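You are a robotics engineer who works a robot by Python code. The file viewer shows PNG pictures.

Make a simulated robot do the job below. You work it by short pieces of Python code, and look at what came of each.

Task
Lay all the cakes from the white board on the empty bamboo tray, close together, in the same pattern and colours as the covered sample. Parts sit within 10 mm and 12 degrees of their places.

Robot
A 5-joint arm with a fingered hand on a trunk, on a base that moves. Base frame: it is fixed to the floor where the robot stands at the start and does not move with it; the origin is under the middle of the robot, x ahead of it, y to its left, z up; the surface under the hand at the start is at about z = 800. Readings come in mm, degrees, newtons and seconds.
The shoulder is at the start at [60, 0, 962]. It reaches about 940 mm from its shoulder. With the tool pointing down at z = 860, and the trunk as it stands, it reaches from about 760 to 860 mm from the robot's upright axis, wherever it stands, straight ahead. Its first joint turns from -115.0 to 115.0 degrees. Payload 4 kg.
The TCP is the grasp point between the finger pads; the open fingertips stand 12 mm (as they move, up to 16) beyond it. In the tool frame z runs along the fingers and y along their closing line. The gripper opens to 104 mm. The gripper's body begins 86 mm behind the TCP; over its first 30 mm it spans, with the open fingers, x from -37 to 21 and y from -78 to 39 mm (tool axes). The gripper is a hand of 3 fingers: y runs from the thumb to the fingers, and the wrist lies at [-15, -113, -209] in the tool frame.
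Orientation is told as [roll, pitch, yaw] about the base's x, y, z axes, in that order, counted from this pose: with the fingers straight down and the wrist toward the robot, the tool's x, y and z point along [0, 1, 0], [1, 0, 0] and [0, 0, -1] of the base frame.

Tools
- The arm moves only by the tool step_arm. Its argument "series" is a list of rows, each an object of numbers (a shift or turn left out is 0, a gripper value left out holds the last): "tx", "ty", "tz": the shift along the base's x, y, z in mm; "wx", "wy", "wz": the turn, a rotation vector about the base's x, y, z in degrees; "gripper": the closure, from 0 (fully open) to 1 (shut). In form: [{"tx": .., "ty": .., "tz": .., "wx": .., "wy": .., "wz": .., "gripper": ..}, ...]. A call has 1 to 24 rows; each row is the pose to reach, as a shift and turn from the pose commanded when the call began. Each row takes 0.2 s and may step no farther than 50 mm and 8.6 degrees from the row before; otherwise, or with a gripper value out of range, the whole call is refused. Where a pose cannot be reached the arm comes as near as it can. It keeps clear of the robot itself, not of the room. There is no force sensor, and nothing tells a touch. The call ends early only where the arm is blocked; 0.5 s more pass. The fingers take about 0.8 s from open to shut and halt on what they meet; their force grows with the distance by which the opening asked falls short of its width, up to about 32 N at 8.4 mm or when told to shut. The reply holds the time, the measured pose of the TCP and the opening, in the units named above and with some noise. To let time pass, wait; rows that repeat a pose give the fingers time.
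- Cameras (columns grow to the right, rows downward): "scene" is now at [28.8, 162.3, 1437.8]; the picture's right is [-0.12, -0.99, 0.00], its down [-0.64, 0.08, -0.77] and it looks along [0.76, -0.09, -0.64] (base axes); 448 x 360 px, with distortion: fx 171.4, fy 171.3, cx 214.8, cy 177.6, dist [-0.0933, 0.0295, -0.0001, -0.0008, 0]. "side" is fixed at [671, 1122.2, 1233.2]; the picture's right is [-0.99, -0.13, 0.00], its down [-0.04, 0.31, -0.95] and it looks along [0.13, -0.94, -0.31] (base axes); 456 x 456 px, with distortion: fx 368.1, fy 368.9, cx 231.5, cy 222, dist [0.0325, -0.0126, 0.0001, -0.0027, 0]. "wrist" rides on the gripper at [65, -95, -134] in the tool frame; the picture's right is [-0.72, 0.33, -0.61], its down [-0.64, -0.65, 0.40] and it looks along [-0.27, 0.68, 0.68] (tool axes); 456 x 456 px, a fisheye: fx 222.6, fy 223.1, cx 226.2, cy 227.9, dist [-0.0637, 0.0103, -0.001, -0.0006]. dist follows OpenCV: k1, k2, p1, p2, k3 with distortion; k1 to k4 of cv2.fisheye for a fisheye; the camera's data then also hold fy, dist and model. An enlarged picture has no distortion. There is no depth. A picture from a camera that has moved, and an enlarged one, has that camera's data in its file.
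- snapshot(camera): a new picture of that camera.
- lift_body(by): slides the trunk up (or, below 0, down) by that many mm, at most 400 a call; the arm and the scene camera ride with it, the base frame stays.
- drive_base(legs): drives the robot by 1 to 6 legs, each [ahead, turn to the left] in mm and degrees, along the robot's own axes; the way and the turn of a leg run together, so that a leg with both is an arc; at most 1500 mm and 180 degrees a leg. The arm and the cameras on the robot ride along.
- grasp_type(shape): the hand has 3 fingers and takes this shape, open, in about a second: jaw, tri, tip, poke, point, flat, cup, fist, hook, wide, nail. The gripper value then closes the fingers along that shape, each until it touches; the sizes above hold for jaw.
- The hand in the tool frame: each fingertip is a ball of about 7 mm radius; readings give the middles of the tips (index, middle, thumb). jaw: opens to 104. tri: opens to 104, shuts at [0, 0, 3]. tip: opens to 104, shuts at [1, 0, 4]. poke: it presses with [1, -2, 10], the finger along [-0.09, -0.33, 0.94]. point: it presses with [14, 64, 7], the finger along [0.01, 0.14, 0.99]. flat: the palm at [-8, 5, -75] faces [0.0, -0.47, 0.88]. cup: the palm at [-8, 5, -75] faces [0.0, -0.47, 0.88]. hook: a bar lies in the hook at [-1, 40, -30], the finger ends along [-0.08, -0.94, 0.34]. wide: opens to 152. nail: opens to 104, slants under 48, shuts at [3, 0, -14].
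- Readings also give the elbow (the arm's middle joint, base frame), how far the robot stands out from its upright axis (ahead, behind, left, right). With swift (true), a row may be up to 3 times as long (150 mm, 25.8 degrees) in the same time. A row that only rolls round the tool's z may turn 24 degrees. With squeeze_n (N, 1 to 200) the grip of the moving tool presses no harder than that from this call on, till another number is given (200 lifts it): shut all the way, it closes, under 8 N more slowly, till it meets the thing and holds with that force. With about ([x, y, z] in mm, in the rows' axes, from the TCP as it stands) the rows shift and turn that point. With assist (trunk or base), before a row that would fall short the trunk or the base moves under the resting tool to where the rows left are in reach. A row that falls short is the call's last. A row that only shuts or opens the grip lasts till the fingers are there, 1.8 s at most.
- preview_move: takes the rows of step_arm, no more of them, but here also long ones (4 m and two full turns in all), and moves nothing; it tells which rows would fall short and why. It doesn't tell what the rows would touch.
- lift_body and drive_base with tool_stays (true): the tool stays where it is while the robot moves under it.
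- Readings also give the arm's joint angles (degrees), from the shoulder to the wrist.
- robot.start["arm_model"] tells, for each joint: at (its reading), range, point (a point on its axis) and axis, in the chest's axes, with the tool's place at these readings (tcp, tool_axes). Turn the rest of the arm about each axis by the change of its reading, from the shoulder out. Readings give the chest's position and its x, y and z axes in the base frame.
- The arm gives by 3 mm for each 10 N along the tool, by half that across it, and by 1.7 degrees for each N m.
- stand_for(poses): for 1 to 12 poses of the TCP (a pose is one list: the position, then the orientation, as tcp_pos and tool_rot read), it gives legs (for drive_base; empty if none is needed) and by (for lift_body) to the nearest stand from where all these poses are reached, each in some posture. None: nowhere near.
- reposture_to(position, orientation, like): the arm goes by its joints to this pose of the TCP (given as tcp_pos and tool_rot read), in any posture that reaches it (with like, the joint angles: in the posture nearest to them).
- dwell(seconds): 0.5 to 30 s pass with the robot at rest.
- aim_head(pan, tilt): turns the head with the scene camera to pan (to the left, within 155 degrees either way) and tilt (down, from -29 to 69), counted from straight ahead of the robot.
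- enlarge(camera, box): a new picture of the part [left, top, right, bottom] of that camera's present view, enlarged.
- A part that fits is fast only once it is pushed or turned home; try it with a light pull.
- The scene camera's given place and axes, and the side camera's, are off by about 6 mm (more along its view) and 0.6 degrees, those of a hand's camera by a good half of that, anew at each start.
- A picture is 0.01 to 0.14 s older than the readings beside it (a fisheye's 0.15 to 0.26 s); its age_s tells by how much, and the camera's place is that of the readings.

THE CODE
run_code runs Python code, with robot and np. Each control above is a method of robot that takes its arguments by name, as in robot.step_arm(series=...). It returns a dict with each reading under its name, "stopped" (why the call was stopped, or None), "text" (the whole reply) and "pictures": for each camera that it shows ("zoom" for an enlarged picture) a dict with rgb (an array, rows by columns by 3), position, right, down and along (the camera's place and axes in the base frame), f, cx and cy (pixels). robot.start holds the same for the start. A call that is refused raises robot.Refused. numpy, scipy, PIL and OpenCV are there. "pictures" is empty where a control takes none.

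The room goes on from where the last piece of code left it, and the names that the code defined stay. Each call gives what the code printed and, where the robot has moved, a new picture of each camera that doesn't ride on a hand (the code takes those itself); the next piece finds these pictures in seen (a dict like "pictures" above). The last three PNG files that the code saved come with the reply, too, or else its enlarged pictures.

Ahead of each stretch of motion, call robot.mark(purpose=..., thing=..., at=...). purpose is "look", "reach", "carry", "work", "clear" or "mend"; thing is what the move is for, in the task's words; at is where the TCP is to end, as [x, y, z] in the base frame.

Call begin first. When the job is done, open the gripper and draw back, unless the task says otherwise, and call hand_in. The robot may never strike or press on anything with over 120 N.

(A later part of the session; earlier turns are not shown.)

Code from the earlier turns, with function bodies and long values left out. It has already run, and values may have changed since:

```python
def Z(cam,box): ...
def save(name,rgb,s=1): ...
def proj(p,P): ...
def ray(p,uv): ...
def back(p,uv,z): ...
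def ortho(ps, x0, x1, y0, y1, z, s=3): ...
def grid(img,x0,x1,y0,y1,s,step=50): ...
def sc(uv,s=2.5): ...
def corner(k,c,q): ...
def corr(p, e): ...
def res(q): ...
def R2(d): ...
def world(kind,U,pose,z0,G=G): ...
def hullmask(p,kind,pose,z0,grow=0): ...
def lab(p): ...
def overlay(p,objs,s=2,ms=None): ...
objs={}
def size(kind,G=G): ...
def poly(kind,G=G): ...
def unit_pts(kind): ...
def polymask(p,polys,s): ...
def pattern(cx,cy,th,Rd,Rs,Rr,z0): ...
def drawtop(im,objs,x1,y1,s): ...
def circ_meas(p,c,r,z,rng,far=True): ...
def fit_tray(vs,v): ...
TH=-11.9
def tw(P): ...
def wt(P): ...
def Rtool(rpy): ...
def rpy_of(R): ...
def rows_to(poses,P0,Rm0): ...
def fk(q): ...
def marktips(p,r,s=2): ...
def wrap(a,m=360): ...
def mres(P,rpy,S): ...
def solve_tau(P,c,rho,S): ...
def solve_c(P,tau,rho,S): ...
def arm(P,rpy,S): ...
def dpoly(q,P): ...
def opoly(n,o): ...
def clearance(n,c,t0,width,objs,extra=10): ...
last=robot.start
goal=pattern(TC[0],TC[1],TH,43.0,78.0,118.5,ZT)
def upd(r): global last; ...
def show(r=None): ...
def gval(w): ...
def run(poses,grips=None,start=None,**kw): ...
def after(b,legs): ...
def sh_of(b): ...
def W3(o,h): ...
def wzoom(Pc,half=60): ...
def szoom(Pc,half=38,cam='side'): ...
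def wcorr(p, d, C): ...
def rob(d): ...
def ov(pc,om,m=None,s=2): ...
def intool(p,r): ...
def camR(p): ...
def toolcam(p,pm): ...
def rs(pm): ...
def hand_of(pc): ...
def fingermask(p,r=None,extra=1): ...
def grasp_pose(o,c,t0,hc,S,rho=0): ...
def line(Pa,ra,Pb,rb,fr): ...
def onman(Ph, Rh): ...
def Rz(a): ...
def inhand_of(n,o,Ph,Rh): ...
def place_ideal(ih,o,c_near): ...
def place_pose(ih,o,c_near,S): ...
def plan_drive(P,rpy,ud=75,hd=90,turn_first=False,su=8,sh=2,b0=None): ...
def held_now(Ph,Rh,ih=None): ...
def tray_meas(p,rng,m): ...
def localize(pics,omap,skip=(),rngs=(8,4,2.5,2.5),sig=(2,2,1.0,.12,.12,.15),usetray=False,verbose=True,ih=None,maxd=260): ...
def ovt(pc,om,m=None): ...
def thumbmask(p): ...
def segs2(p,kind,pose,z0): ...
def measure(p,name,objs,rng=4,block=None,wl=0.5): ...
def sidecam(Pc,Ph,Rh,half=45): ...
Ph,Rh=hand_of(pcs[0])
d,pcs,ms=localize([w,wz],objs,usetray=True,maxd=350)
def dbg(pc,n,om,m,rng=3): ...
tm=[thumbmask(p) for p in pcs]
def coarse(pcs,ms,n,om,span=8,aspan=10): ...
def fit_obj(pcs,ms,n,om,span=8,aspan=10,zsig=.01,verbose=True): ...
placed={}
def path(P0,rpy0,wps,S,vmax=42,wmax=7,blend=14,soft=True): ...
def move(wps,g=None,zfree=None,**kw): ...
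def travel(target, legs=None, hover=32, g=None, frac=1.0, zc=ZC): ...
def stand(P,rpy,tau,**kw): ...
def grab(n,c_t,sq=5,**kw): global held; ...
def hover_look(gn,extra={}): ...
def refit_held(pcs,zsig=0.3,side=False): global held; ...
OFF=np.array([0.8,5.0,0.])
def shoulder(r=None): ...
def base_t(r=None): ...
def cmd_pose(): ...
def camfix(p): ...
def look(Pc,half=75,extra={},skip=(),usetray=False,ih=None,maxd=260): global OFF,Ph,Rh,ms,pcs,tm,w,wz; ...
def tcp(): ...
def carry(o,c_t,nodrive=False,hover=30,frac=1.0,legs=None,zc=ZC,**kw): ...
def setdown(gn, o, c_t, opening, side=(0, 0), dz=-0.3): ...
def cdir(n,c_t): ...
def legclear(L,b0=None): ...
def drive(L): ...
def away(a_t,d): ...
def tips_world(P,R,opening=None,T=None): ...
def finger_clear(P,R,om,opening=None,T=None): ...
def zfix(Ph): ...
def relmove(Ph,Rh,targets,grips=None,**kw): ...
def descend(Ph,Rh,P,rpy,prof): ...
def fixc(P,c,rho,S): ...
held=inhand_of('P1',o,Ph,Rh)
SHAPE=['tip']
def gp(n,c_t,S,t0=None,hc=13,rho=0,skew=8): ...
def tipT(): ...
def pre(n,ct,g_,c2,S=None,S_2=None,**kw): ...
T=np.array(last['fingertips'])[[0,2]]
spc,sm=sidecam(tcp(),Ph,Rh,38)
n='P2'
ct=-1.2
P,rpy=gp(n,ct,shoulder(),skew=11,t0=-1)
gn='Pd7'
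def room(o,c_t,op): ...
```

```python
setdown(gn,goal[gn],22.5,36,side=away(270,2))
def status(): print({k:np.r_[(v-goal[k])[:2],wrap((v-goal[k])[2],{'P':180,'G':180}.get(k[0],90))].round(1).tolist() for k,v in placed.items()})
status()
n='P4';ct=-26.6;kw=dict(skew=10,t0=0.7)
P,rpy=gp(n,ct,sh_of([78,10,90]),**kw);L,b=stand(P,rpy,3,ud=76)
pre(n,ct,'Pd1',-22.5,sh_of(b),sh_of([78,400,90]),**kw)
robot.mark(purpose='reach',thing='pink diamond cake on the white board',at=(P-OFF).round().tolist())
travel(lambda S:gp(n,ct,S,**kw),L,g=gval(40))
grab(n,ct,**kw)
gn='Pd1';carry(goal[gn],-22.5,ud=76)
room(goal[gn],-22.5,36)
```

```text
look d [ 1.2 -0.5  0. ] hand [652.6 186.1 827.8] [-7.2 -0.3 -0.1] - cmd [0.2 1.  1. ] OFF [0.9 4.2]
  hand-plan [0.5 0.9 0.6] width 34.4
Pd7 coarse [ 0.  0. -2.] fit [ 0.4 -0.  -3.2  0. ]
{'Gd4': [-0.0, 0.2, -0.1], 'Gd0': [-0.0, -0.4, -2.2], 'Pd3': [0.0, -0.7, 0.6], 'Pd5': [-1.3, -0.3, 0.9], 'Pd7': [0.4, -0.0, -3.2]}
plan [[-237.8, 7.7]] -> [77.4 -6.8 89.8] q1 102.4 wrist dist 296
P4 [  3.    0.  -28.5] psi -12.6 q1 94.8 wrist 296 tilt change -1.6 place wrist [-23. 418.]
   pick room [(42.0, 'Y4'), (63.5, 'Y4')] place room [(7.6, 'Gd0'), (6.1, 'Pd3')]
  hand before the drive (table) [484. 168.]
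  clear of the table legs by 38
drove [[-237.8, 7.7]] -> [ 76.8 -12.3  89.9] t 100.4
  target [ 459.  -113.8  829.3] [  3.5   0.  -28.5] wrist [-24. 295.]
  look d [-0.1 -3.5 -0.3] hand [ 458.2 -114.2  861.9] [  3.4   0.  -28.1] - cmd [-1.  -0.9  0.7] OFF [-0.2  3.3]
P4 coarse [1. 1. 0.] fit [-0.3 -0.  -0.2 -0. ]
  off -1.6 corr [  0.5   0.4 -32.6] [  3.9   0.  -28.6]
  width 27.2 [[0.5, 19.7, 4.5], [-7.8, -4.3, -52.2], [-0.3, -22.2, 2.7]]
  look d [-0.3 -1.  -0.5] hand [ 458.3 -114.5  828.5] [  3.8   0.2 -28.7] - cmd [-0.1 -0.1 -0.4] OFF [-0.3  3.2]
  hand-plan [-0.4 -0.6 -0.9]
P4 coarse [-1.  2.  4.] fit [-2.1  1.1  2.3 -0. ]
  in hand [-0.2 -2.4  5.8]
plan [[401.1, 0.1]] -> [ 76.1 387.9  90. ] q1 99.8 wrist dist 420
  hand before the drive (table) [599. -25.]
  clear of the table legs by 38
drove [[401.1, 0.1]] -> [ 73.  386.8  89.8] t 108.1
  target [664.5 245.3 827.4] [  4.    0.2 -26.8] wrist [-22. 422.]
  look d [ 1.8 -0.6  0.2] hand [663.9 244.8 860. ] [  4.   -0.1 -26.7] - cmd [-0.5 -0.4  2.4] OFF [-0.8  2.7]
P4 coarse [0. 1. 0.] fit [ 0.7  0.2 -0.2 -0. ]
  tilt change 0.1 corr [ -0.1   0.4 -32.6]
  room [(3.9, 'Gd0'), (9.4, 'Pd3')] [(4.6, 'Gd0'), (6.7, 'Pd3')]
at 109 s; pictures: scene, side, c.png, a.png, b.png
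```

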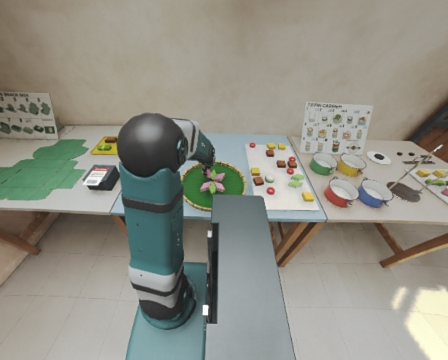

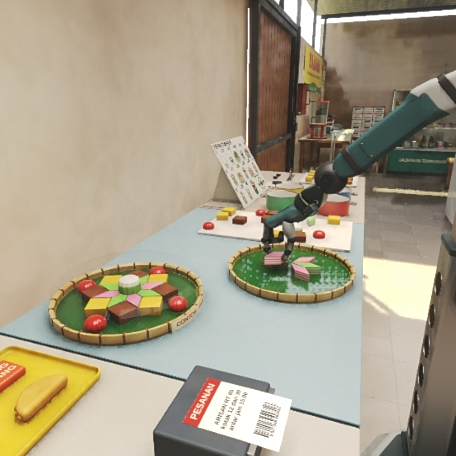

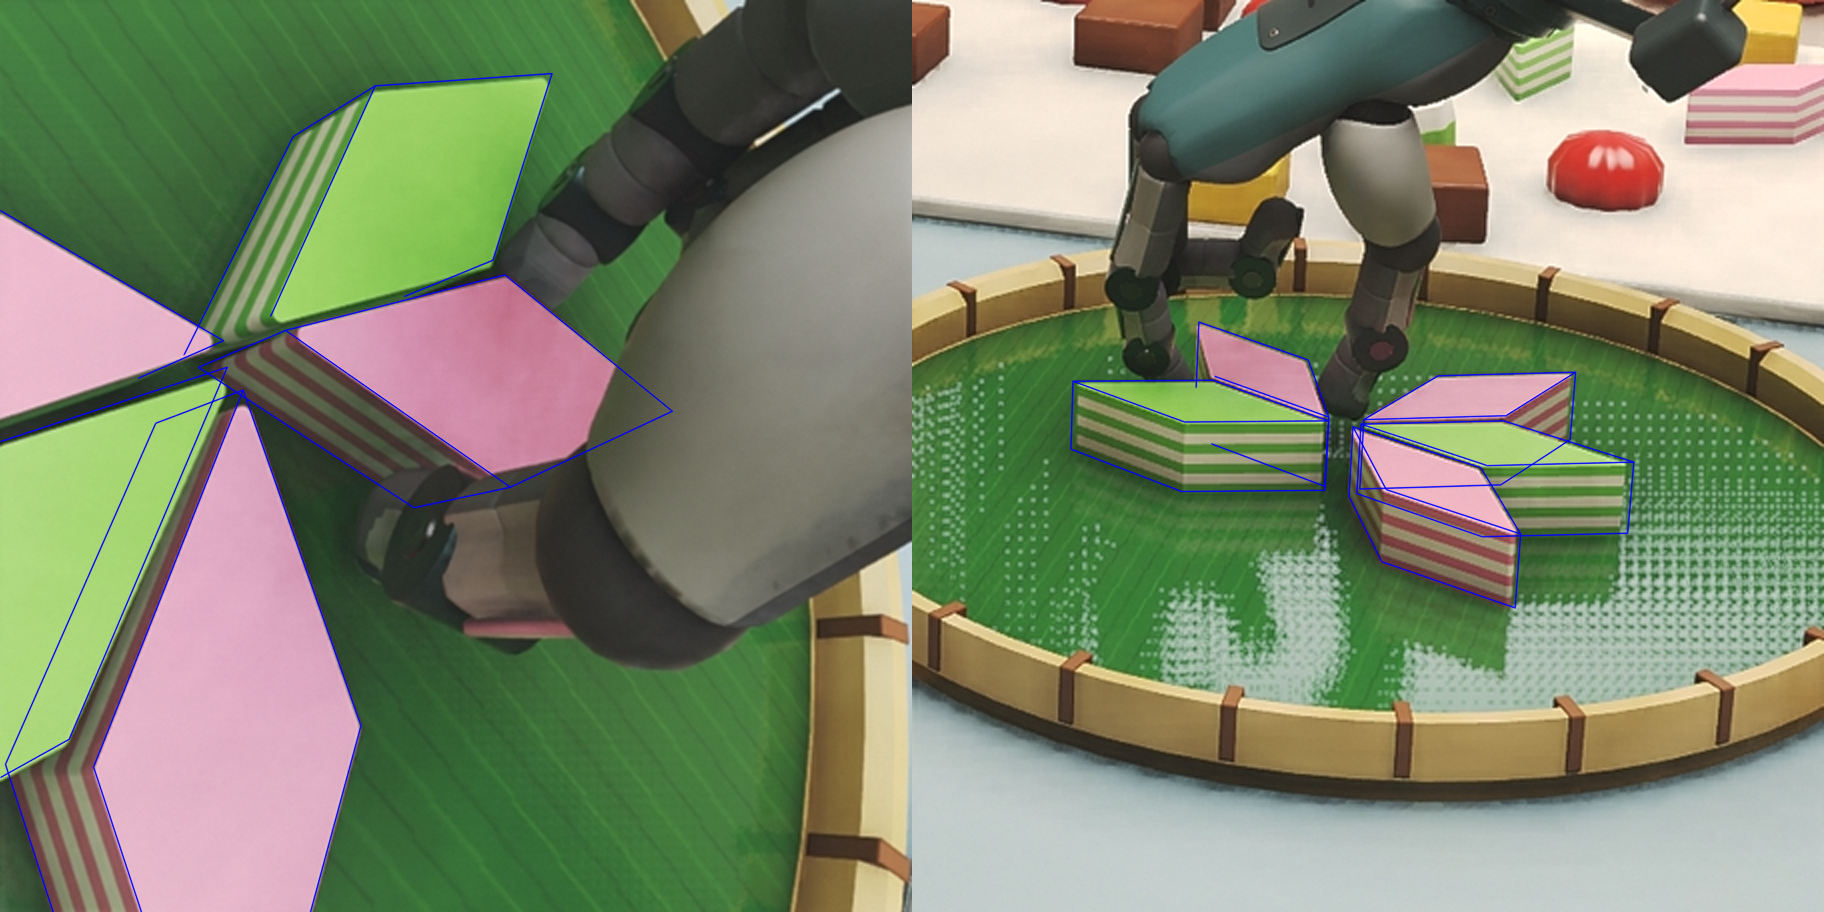

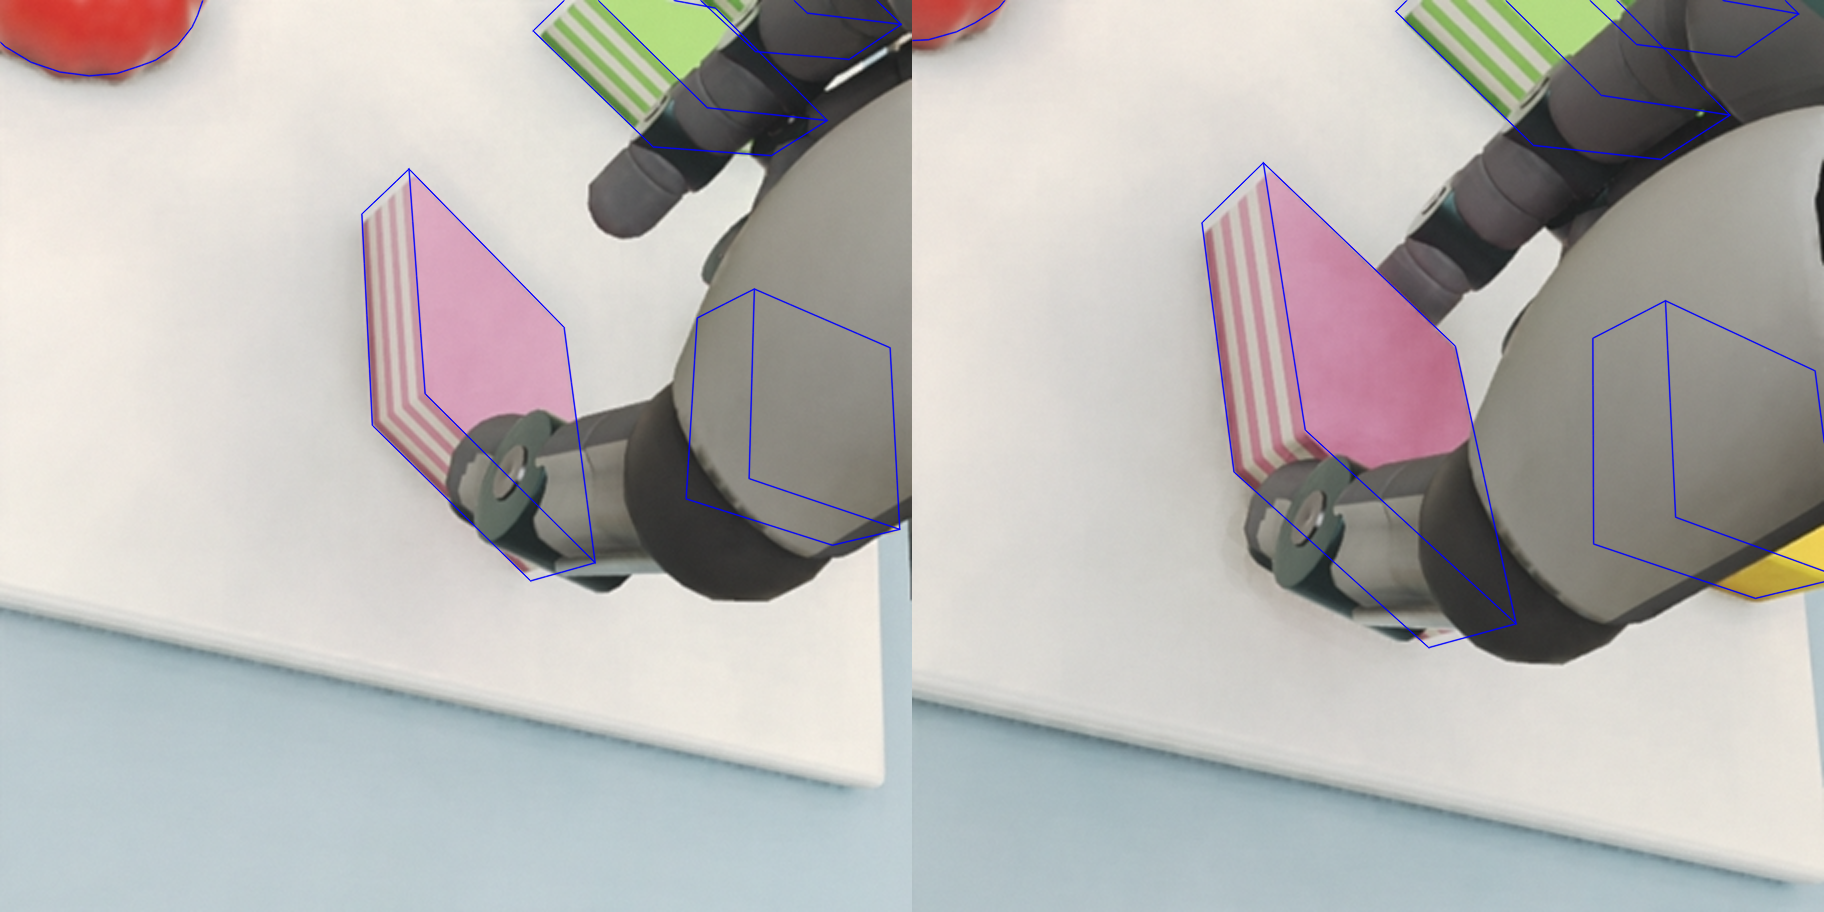

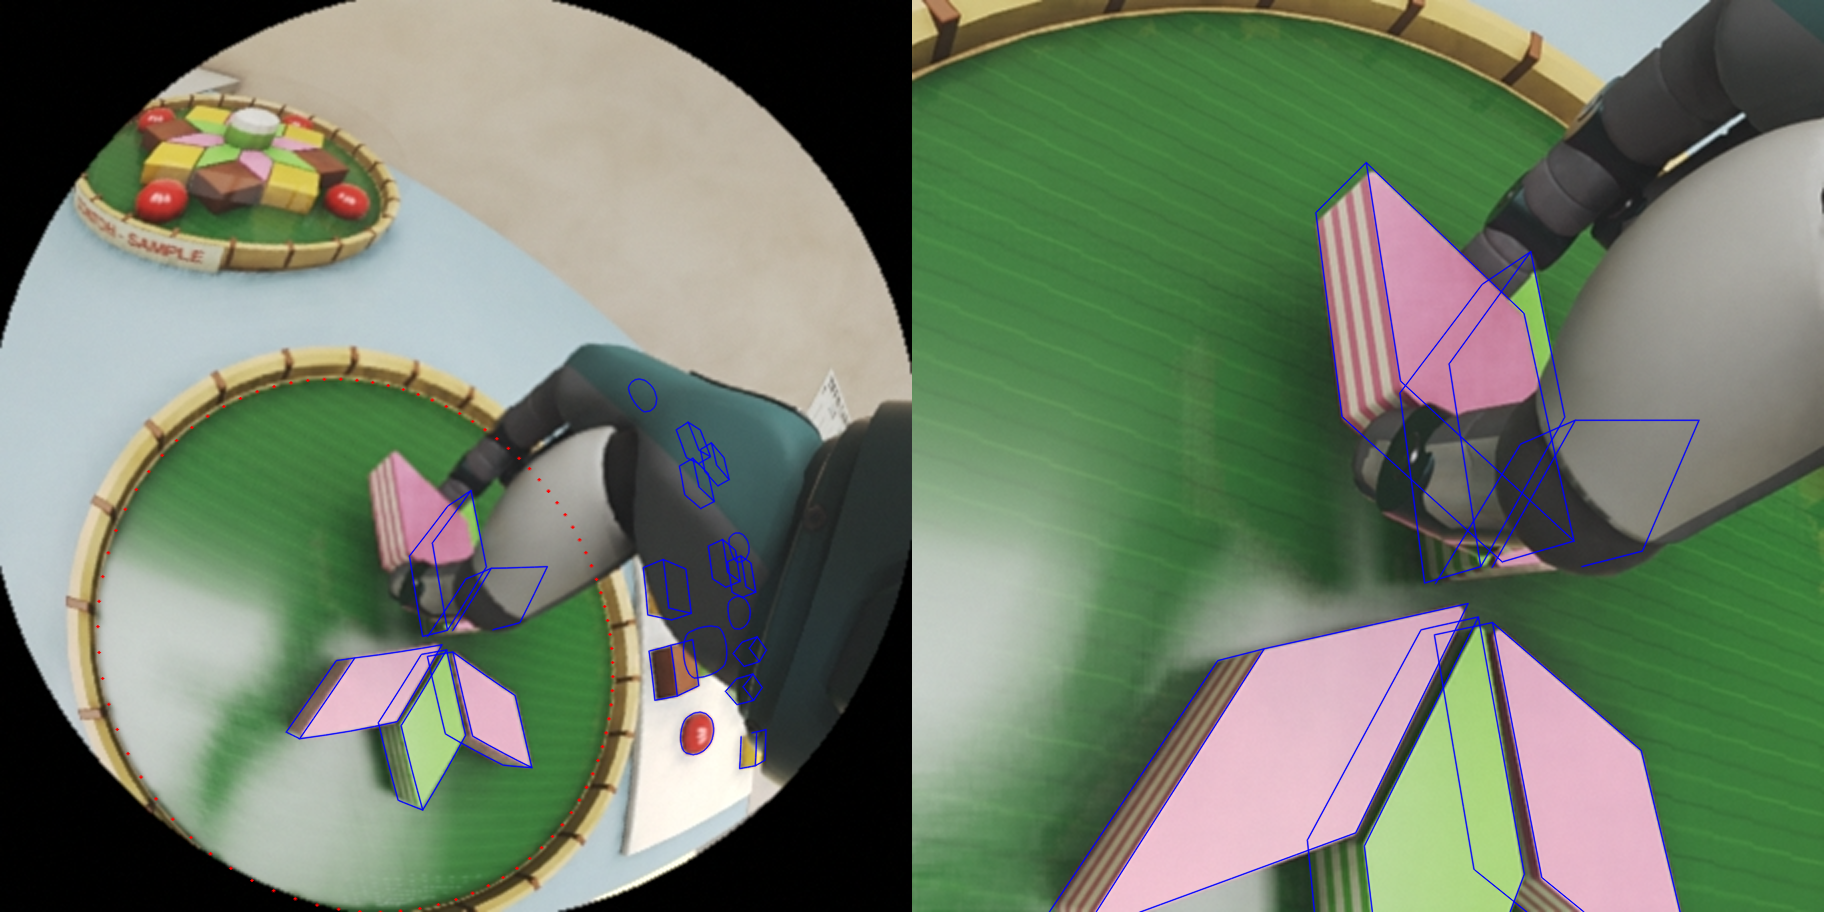

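```python
setdown(gn,goal[gn]-[0,0,1.2,0],-22.5,36,side=away(90,2));status()
def gw(n,S,t0): 
    c=TH+wrap(objs[n][2]+90-TH,180);return grasp_pose(objs[n],c,t0,14.5,S)
n='G4';T0=-13.5
P,rpy=gw(n,sh_of([76,-190,90]),T0);L,b=stand(P,rpy,2,ud=76)
P,rpy=gw(n,sh_of(b),T0);ih=inhand_of(n,objs[n],P,Rtool(rpy));P2,r2=place_ideal(ih,goal['Gd6'],TH)
print('pick room',finger_clear(P,Rtool(rpy),{k:v for k,v in objs.items() if k!=n},34,tipT()),'place room',finger_clear(P2,Rtool(r2),placed,22,tipT()),finger_clear(P2,Rtool(r2),placed,30,tipT()))
robot.mark(purpose='reach',thing='green diamond cake on the white board',at=(P-OFF).round().tolist())
travel(lambda S:gw(n,S,T0),L,g=gval(36),frac=0)
_gp=gp
def gp(n,c_t,S,wedge=None,**kw): return gw(n,S,wedge) if wedge is not None else _gp(n,c_t,S,**kw)
grab(n,0,sq=4,wedge=T0)
```

```text
look d [ 1.  -1.2 -0.6] hand [663.2 245.4 826.9] [  4.6   0.5 -27.4] - cmd [-0.7 -0.  -0.2] OFF [-1.5  2.7]
  hand-plan [-0.5  0.4 -0.3] width 34.9
Pd1 coarse [0. 1. 2.] fit [-0.7  0.1  0.8  0. ]
{'Gd4': [-0.0, 0.2, -0.1], 'Gd0': [-0.0, -0.4, -2.2], 'Pd3': [0.0, -0.7, 0.6], 'Pd5': [-1.3, -0.3, 0.9], 'Pd7': [0.4, -0.0, -3.2], 'Pd1': [-0.7, 0.1, -0.4]}
plan [[-618.3, 0.6]] -> [  74.7 -234.5   90.4] q1 84.7 wrist dist 439
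pick room [(10.1, 'R3'), (10.6, 'G3')] place room [(0.5, 'Pd7'), (4.0, 'Pd5')] [(-1.1, 'Pd7'), (2.8, 'Pd5')]
  hand before the drive (table) [598. 377.]
  clear of the table legs by 31
drove [[-618.3, 0.6]] -> [  72.3 -232.6   89.7] t 115.9
  target [ 581.9 -227.7  829.8] [ 1.8  0.  -8.8] wrist [ -6. 440.]
  look d [ 3.4 -0.5 -0.1] hand [ 583.8 -227.4  860.7] [ 1.7 -0.1 -8.9] - cmd [ 2.2  0.1 -1.3] OFF [0.7 2.8]
G4 coarse [-1.  0.  0.] fit [-0.3 -0.2 -0.3 -0. ]
  off 3.3 corr [ -2.2  -0.4 -30.9] [ 1.7  0.  -9.1]
  width 15.9 [[-0.2, 16.0, 4.5], [-9.5, -3.9, -50.6], [0.0, -18.2, 3.6]]
  look d [ 1.6 -0.4 -0. ] hand [ 580.8 -226.8  829.2] [ 1.8 -0.  -8.8] - cmd [-0.8  1.1 -0.4] OFF [-0.1  3.9]
  hand-plan [-0.8  1.1 -0.7]
G4 coarse [-3.  2.  0.] fit [-2.9  0.9 -1.7  0. ]
  in hand [12.9 -2.   6.9]
at 120 s; pictures: scene, side, c.png, a.png
```

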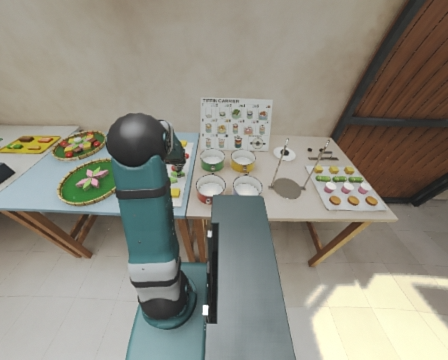

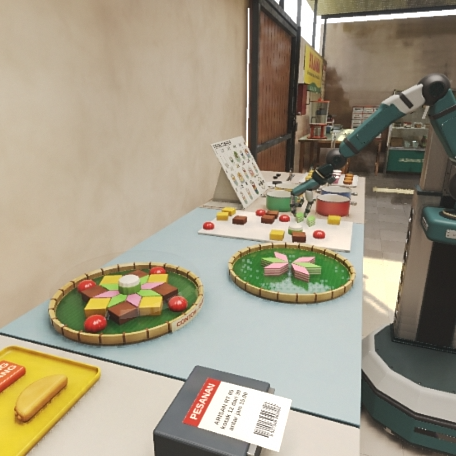

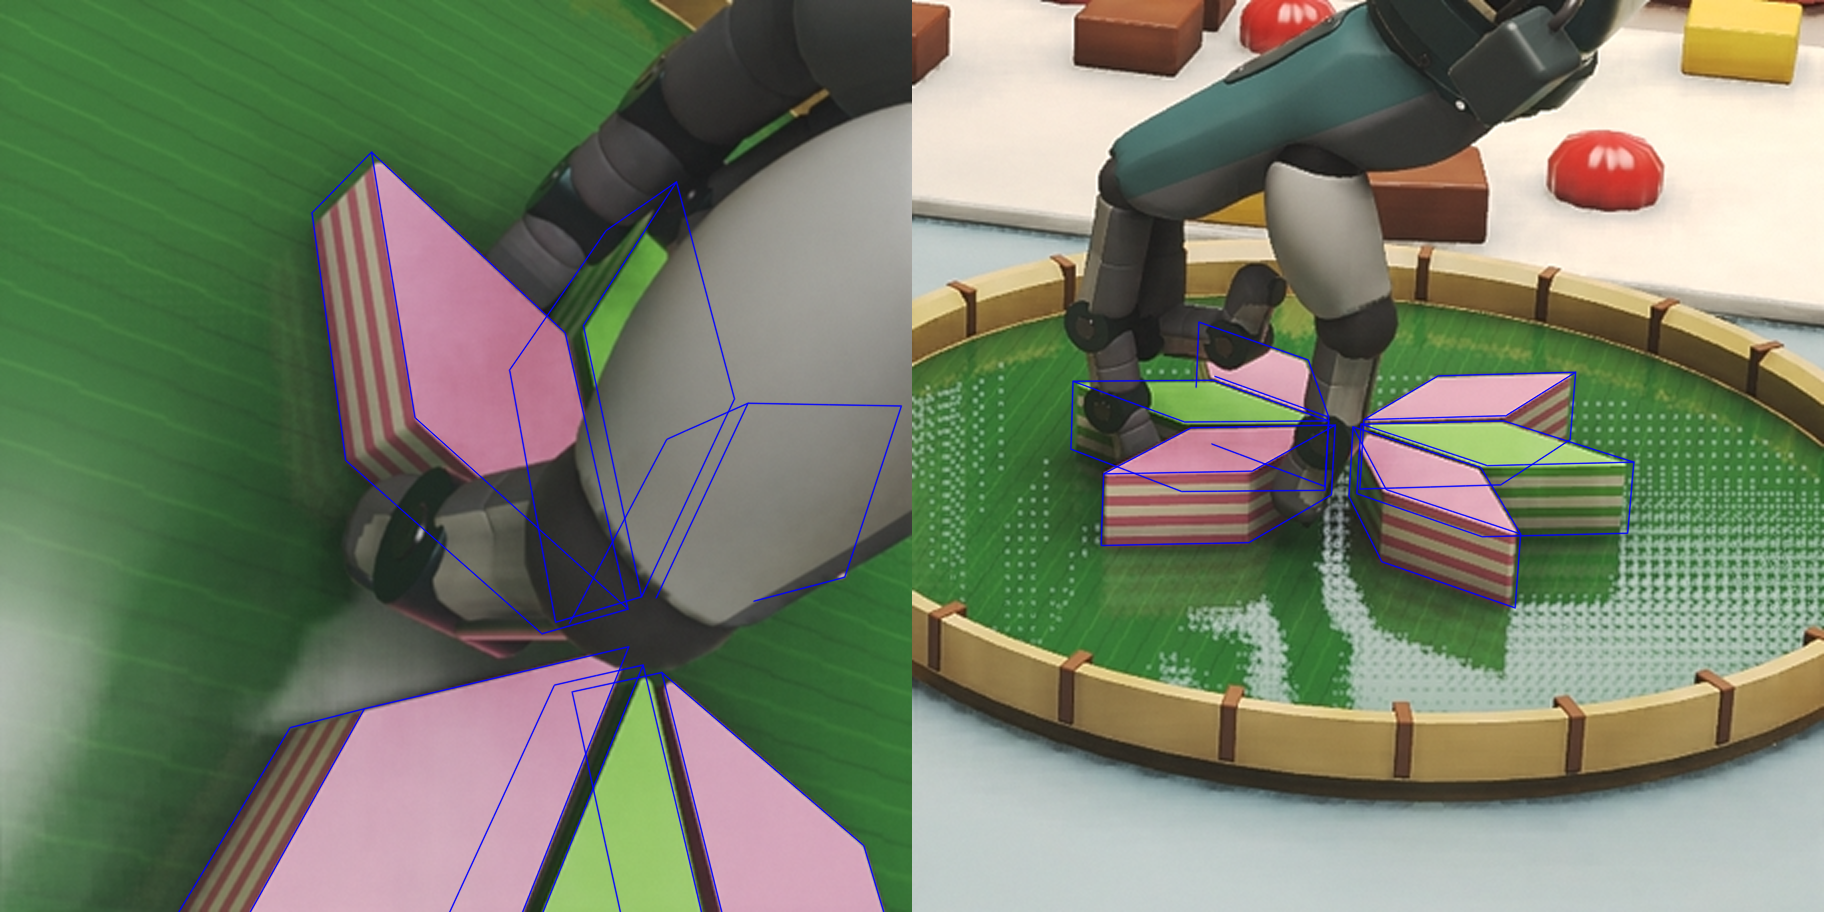

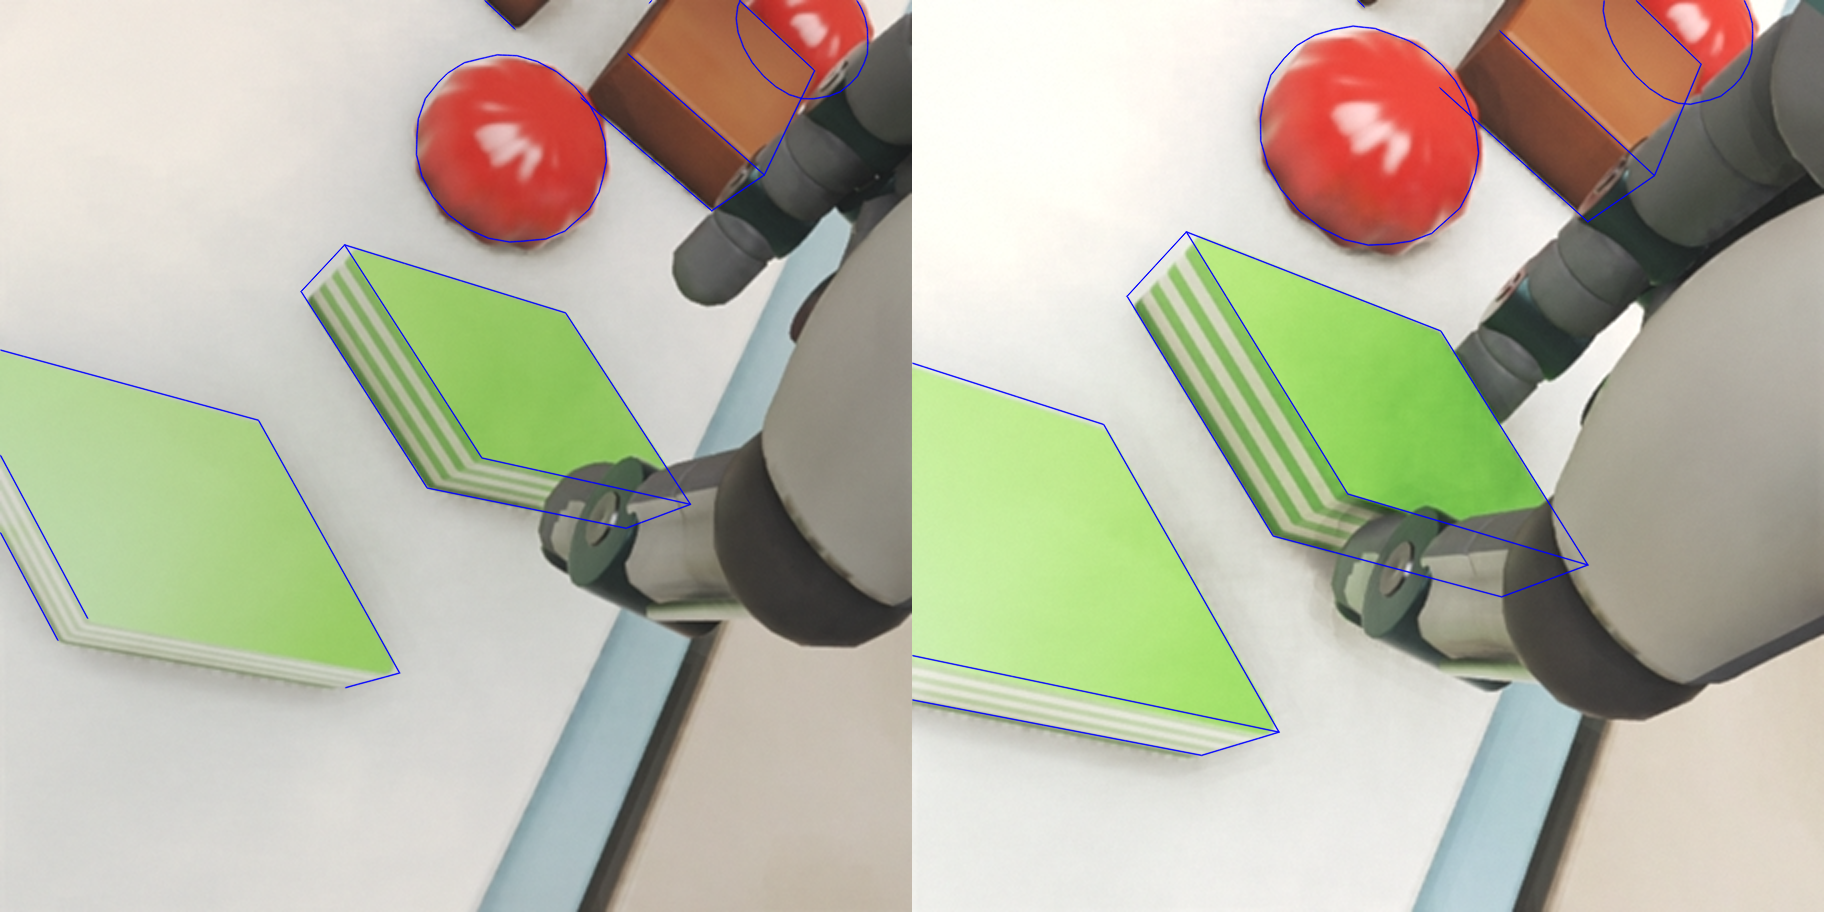

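```python
def finger_clear(P,R,om,opening=None,T=None):
    Tw=tips_world(P,R,opening,T);out=[]
    for i,t in enumerate(Tw):
        th=i==len(Tw)-1;kn=t+R@([0,-9,-17] if th else ([1,9,-16] if SHAPE[0]=='tip' else [1,11,-11]));best=(99,'')
        for n,o in om.items():
            top=o[3]+size(n[0])[1]
            for q,r in((t,8 if th else 7),(t+R@[0,-3 if th else 2,1],7),((t+kn)/2,7.3),(kn,9 if th else 8.2)):
                dh=max(dpoly(q[:2],opoly(n,o)),0);best=min(best,(round(float(np.hypot(dh,max(q[2]-top,0))-r),1),n))
        out.append(best)
    return out
gn='Gd6';Pi,ri=place_ideal(held,goal[gn],TH)
robot.mark(purpose='carry',thing='green diamond cake to the bamboo tray',at=(Pi-OFF).round().tolist())
Pc,Rc=cmd_pose();run([(Pc+[0,0,z],Rc) for z in(4,11,15,16)],start=(Pc,Rc))
look(tcp(),ih=held);o=refit_held(pcs,zsig=2);print(last['grip_width'],held['p'].round(1))
spc,sm=sidecam(tcp(),Ph,Rh,38);save('c.png',np.hstack([ov(pcs[1],{'G4':o}),ov(spc,{**objs,'G4':o})]))
```

```text
look d [ 1.1 -2.4 -0.8] hand [ 581.  -227.1  845.6] [ 1.8 -0.  -8.9] - cmd [ 0.2 -0.3  0.1] OFF [0.1 3.6]
G4 coarse [-1.  2.  4.] fit [-0.8  0.7  2.9  0.4]
16.0 [13.5 -2.8  6.6]
at 122 s; pictures: scene, side, c.png
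```

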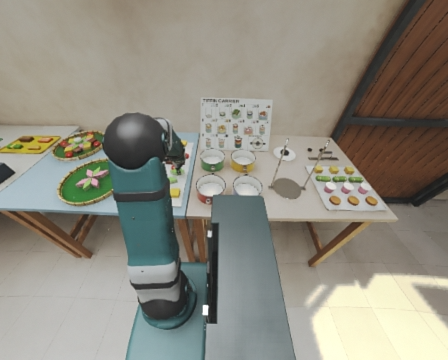

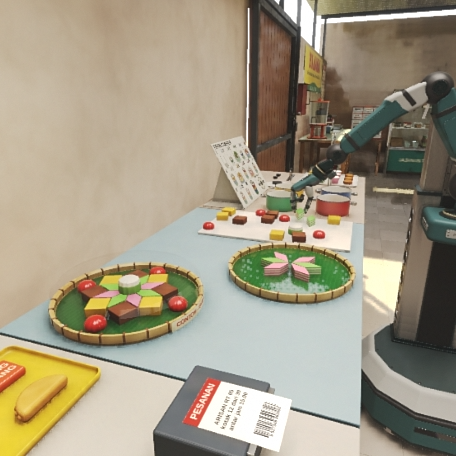

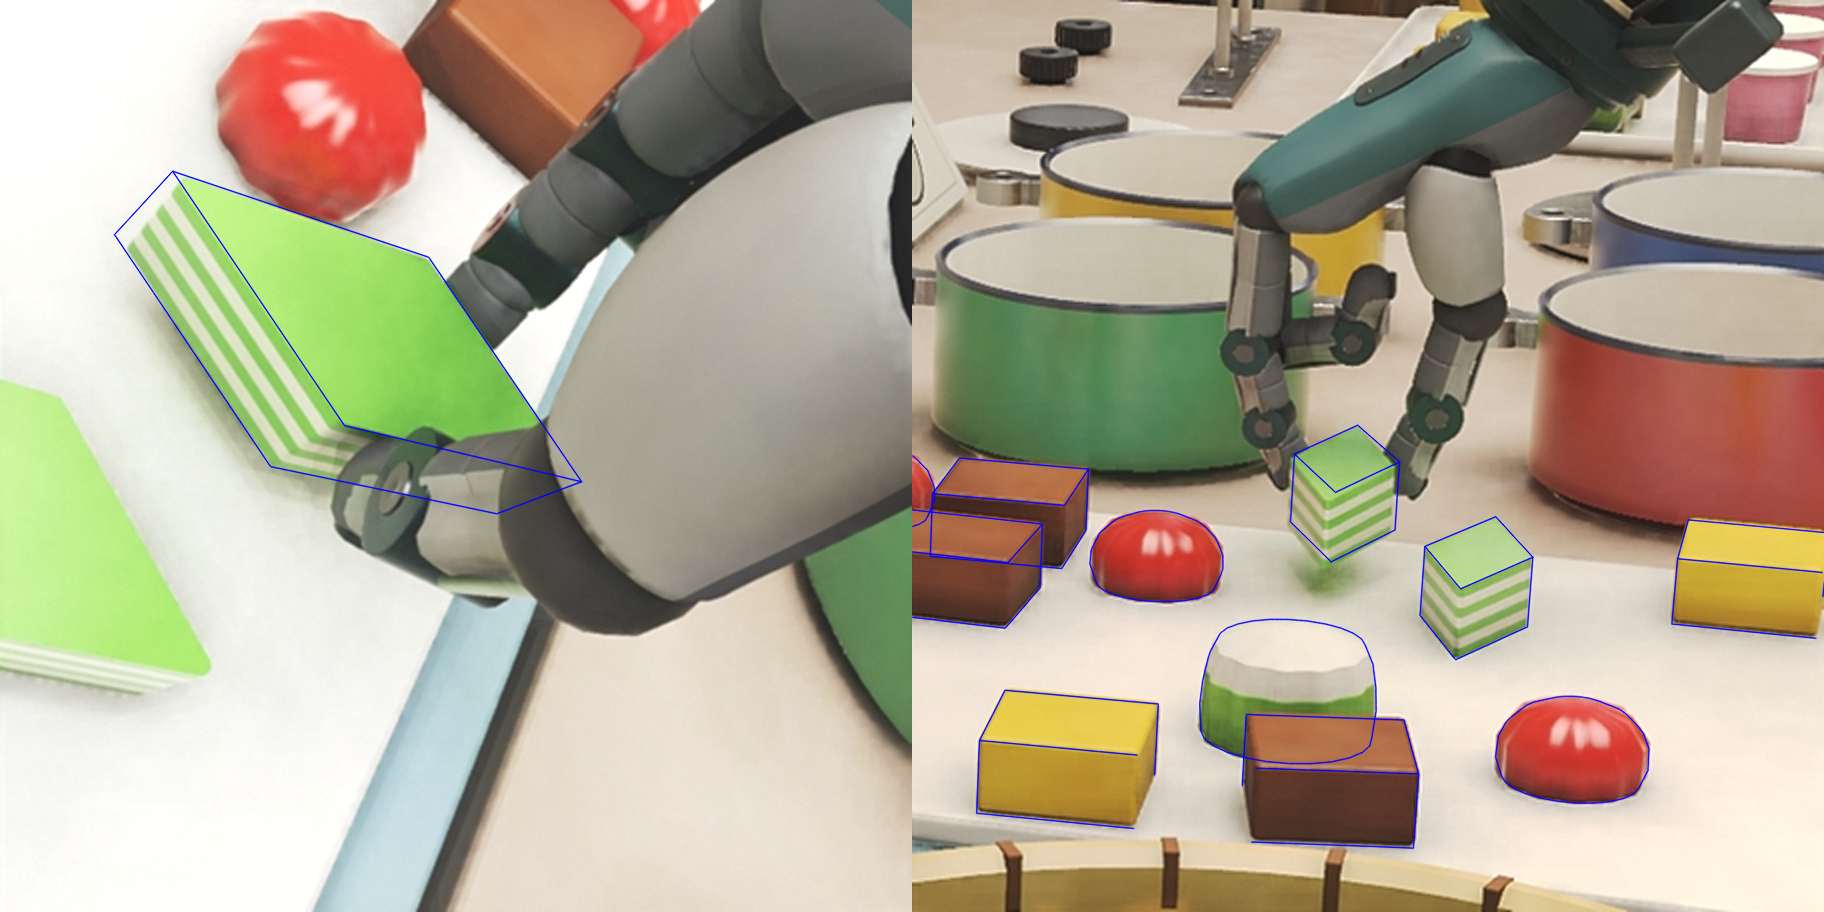

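```python
held=dict(held,R=Rh.T@Rz(-1.5)@Rh@held['R'])
oo=goal[gn]+np.r_[away(270,10),0,0]
carry(oo,0,ud=76)
room(goal[gn],0,27)
spc,sm=sidecam(tcp(),Ph,Rh,38);save('c.png',ov(spc,{**placed,'G4':held_now(Ph,Rh)}))
```

```text
plan [[409.8, 0.2]] -> [ 75.4 178.6  89.9] q1 86.9 wrist dist 389
  hand before the drive (table) [ 569. -131.]
  clear of the table legs by 32
drove [[409.8, 0.2]] -> [ 75.6 184.5  89.5] t 125.8
  target [615.6 157.3 827.9] [  1.3  -0.  -11.4] wrist [-10. 388.]
  look d [ 0.9 -1.  -1.1] hand [614.4 157.2 857.7] [  1.2   0.  -11.3] - cmd [-0.9 -0.  -0.4] OFF [-0.8  3.6]
G4 coarse [-1.  1.  6.] fit [-0.5  0.2  4.6  0. ]
  tilt change 2.7 corr [  0.4  -0.3 -30.6]
  room [(5.9, 'Pd7'), (5.9, 'Pd5')] [(4.5, 'Pd7'), (4.7, 'Pd5')]
at 127 s; pictures: scene, side, b.png, c.png
```

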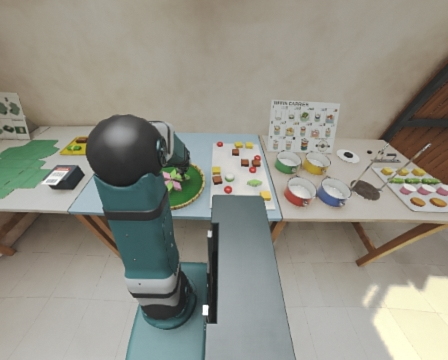

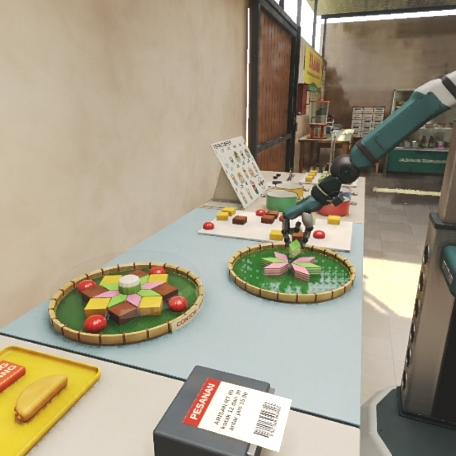

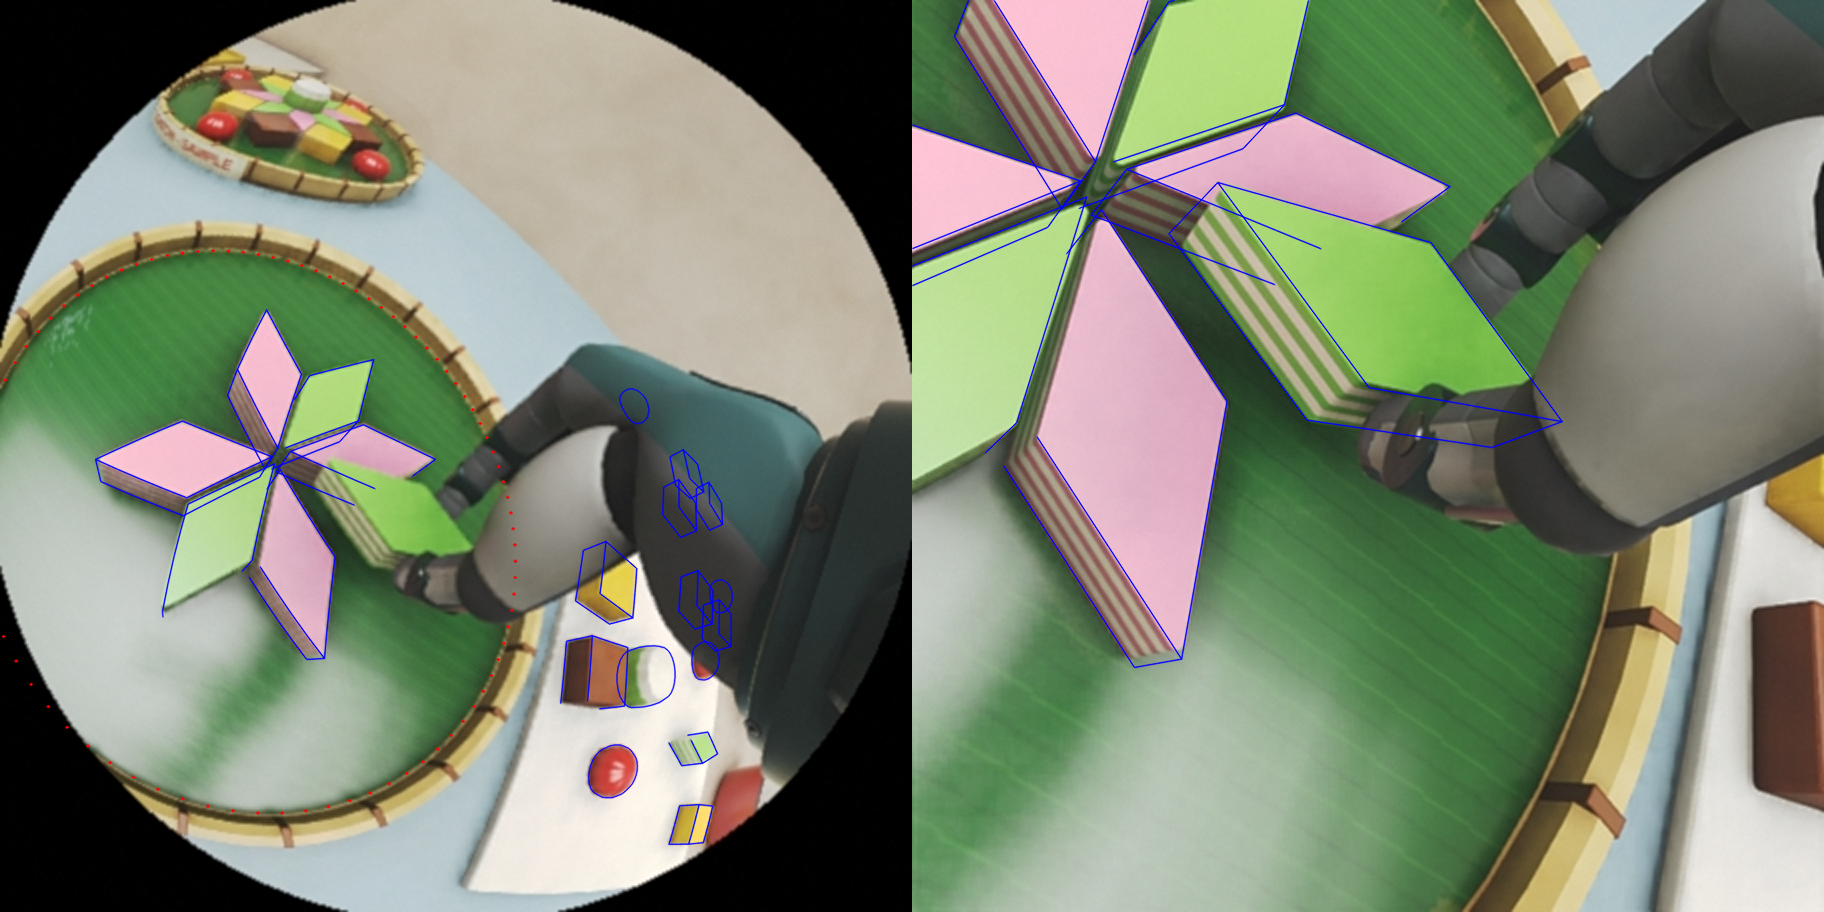

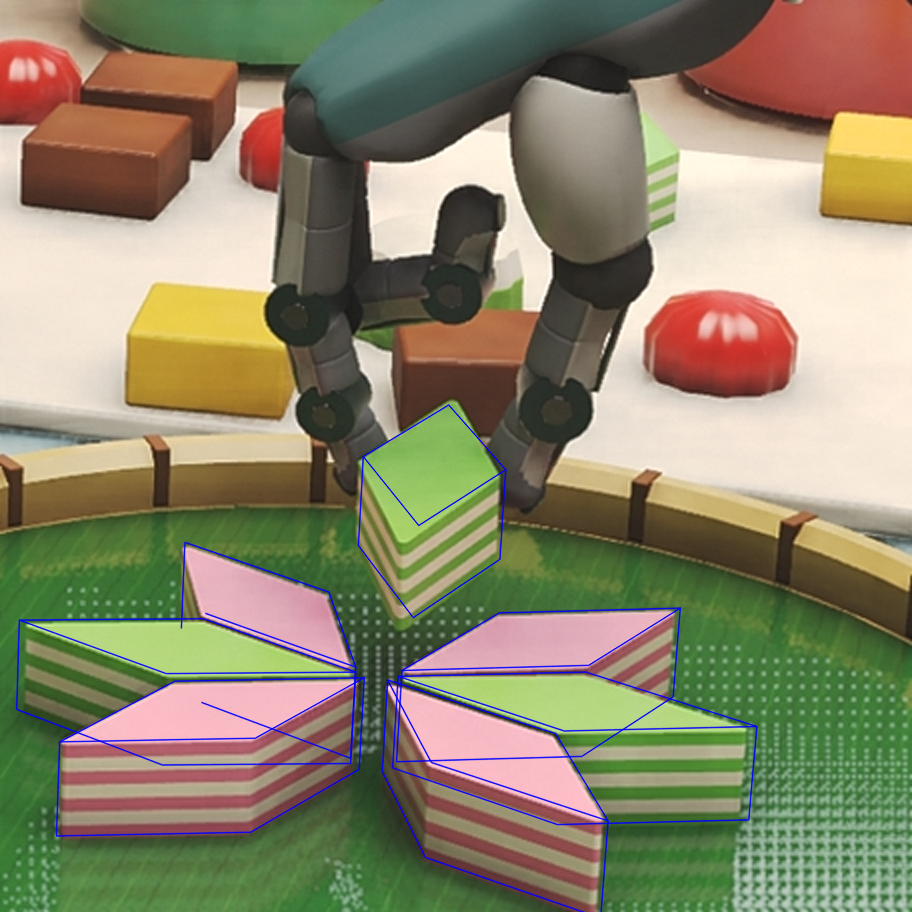

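```python
held=dict(held,R=Rh.T@Rz(-5.5)@Rh@held['R'],p=np.array([13.3,-2.3,6.9]))
P,rpy,dt=place_pose(held,oo,TH,onman(Ph,Rh)[0]);print(dt,(P-Ph).round(1))
ps=descend(Ph,Rh,P,rpy,((0.9,0.1),(1,0.4),(1,0.7),(1,0.88),(1,0.97),(1,1)))
relmove(Ph,Rh,ps)
look(W3(oo,12),usetray=True,extra={gn:oo},skip=[gn]);o=fit_obj(pcs,tm,gn,{**placed,gn:oo},span=5);held=inhand_of('G4',o,Ph,Rh);print(held['p'].round(1),last['grip_width'])
spc,sm=sidecam(tcp(),Ph,Rh,38);save('c.png',np.hstack([ov(pcs[1],{**placed,gn:o}),ov(spc,{**placed,gn:o})]))
room(goal[gn],0,27)
```

```text
-1.056608921139996 [  0.9   0.5 -29.3]
  look d [ 1.2 -1.2 -0.1] hand [615.9 158.  827.6] [  0.8  -0.1 -10.7] - cmd [ 0.8  0.  -0.3] OFF [-0.   3.6]
Gd6 coarse [5. 5. 2.] fit [ 5.   5.  -0.2 -0. ]
[18.7  1.2  6.3] 8.3
  room [(11.1, 'Pd7'), (11.5, 'Pd5')] [(6.0, 'Pd7'), (8.4, 'Pd5')]
at 129 s; pictures: scene, side, c.png
```

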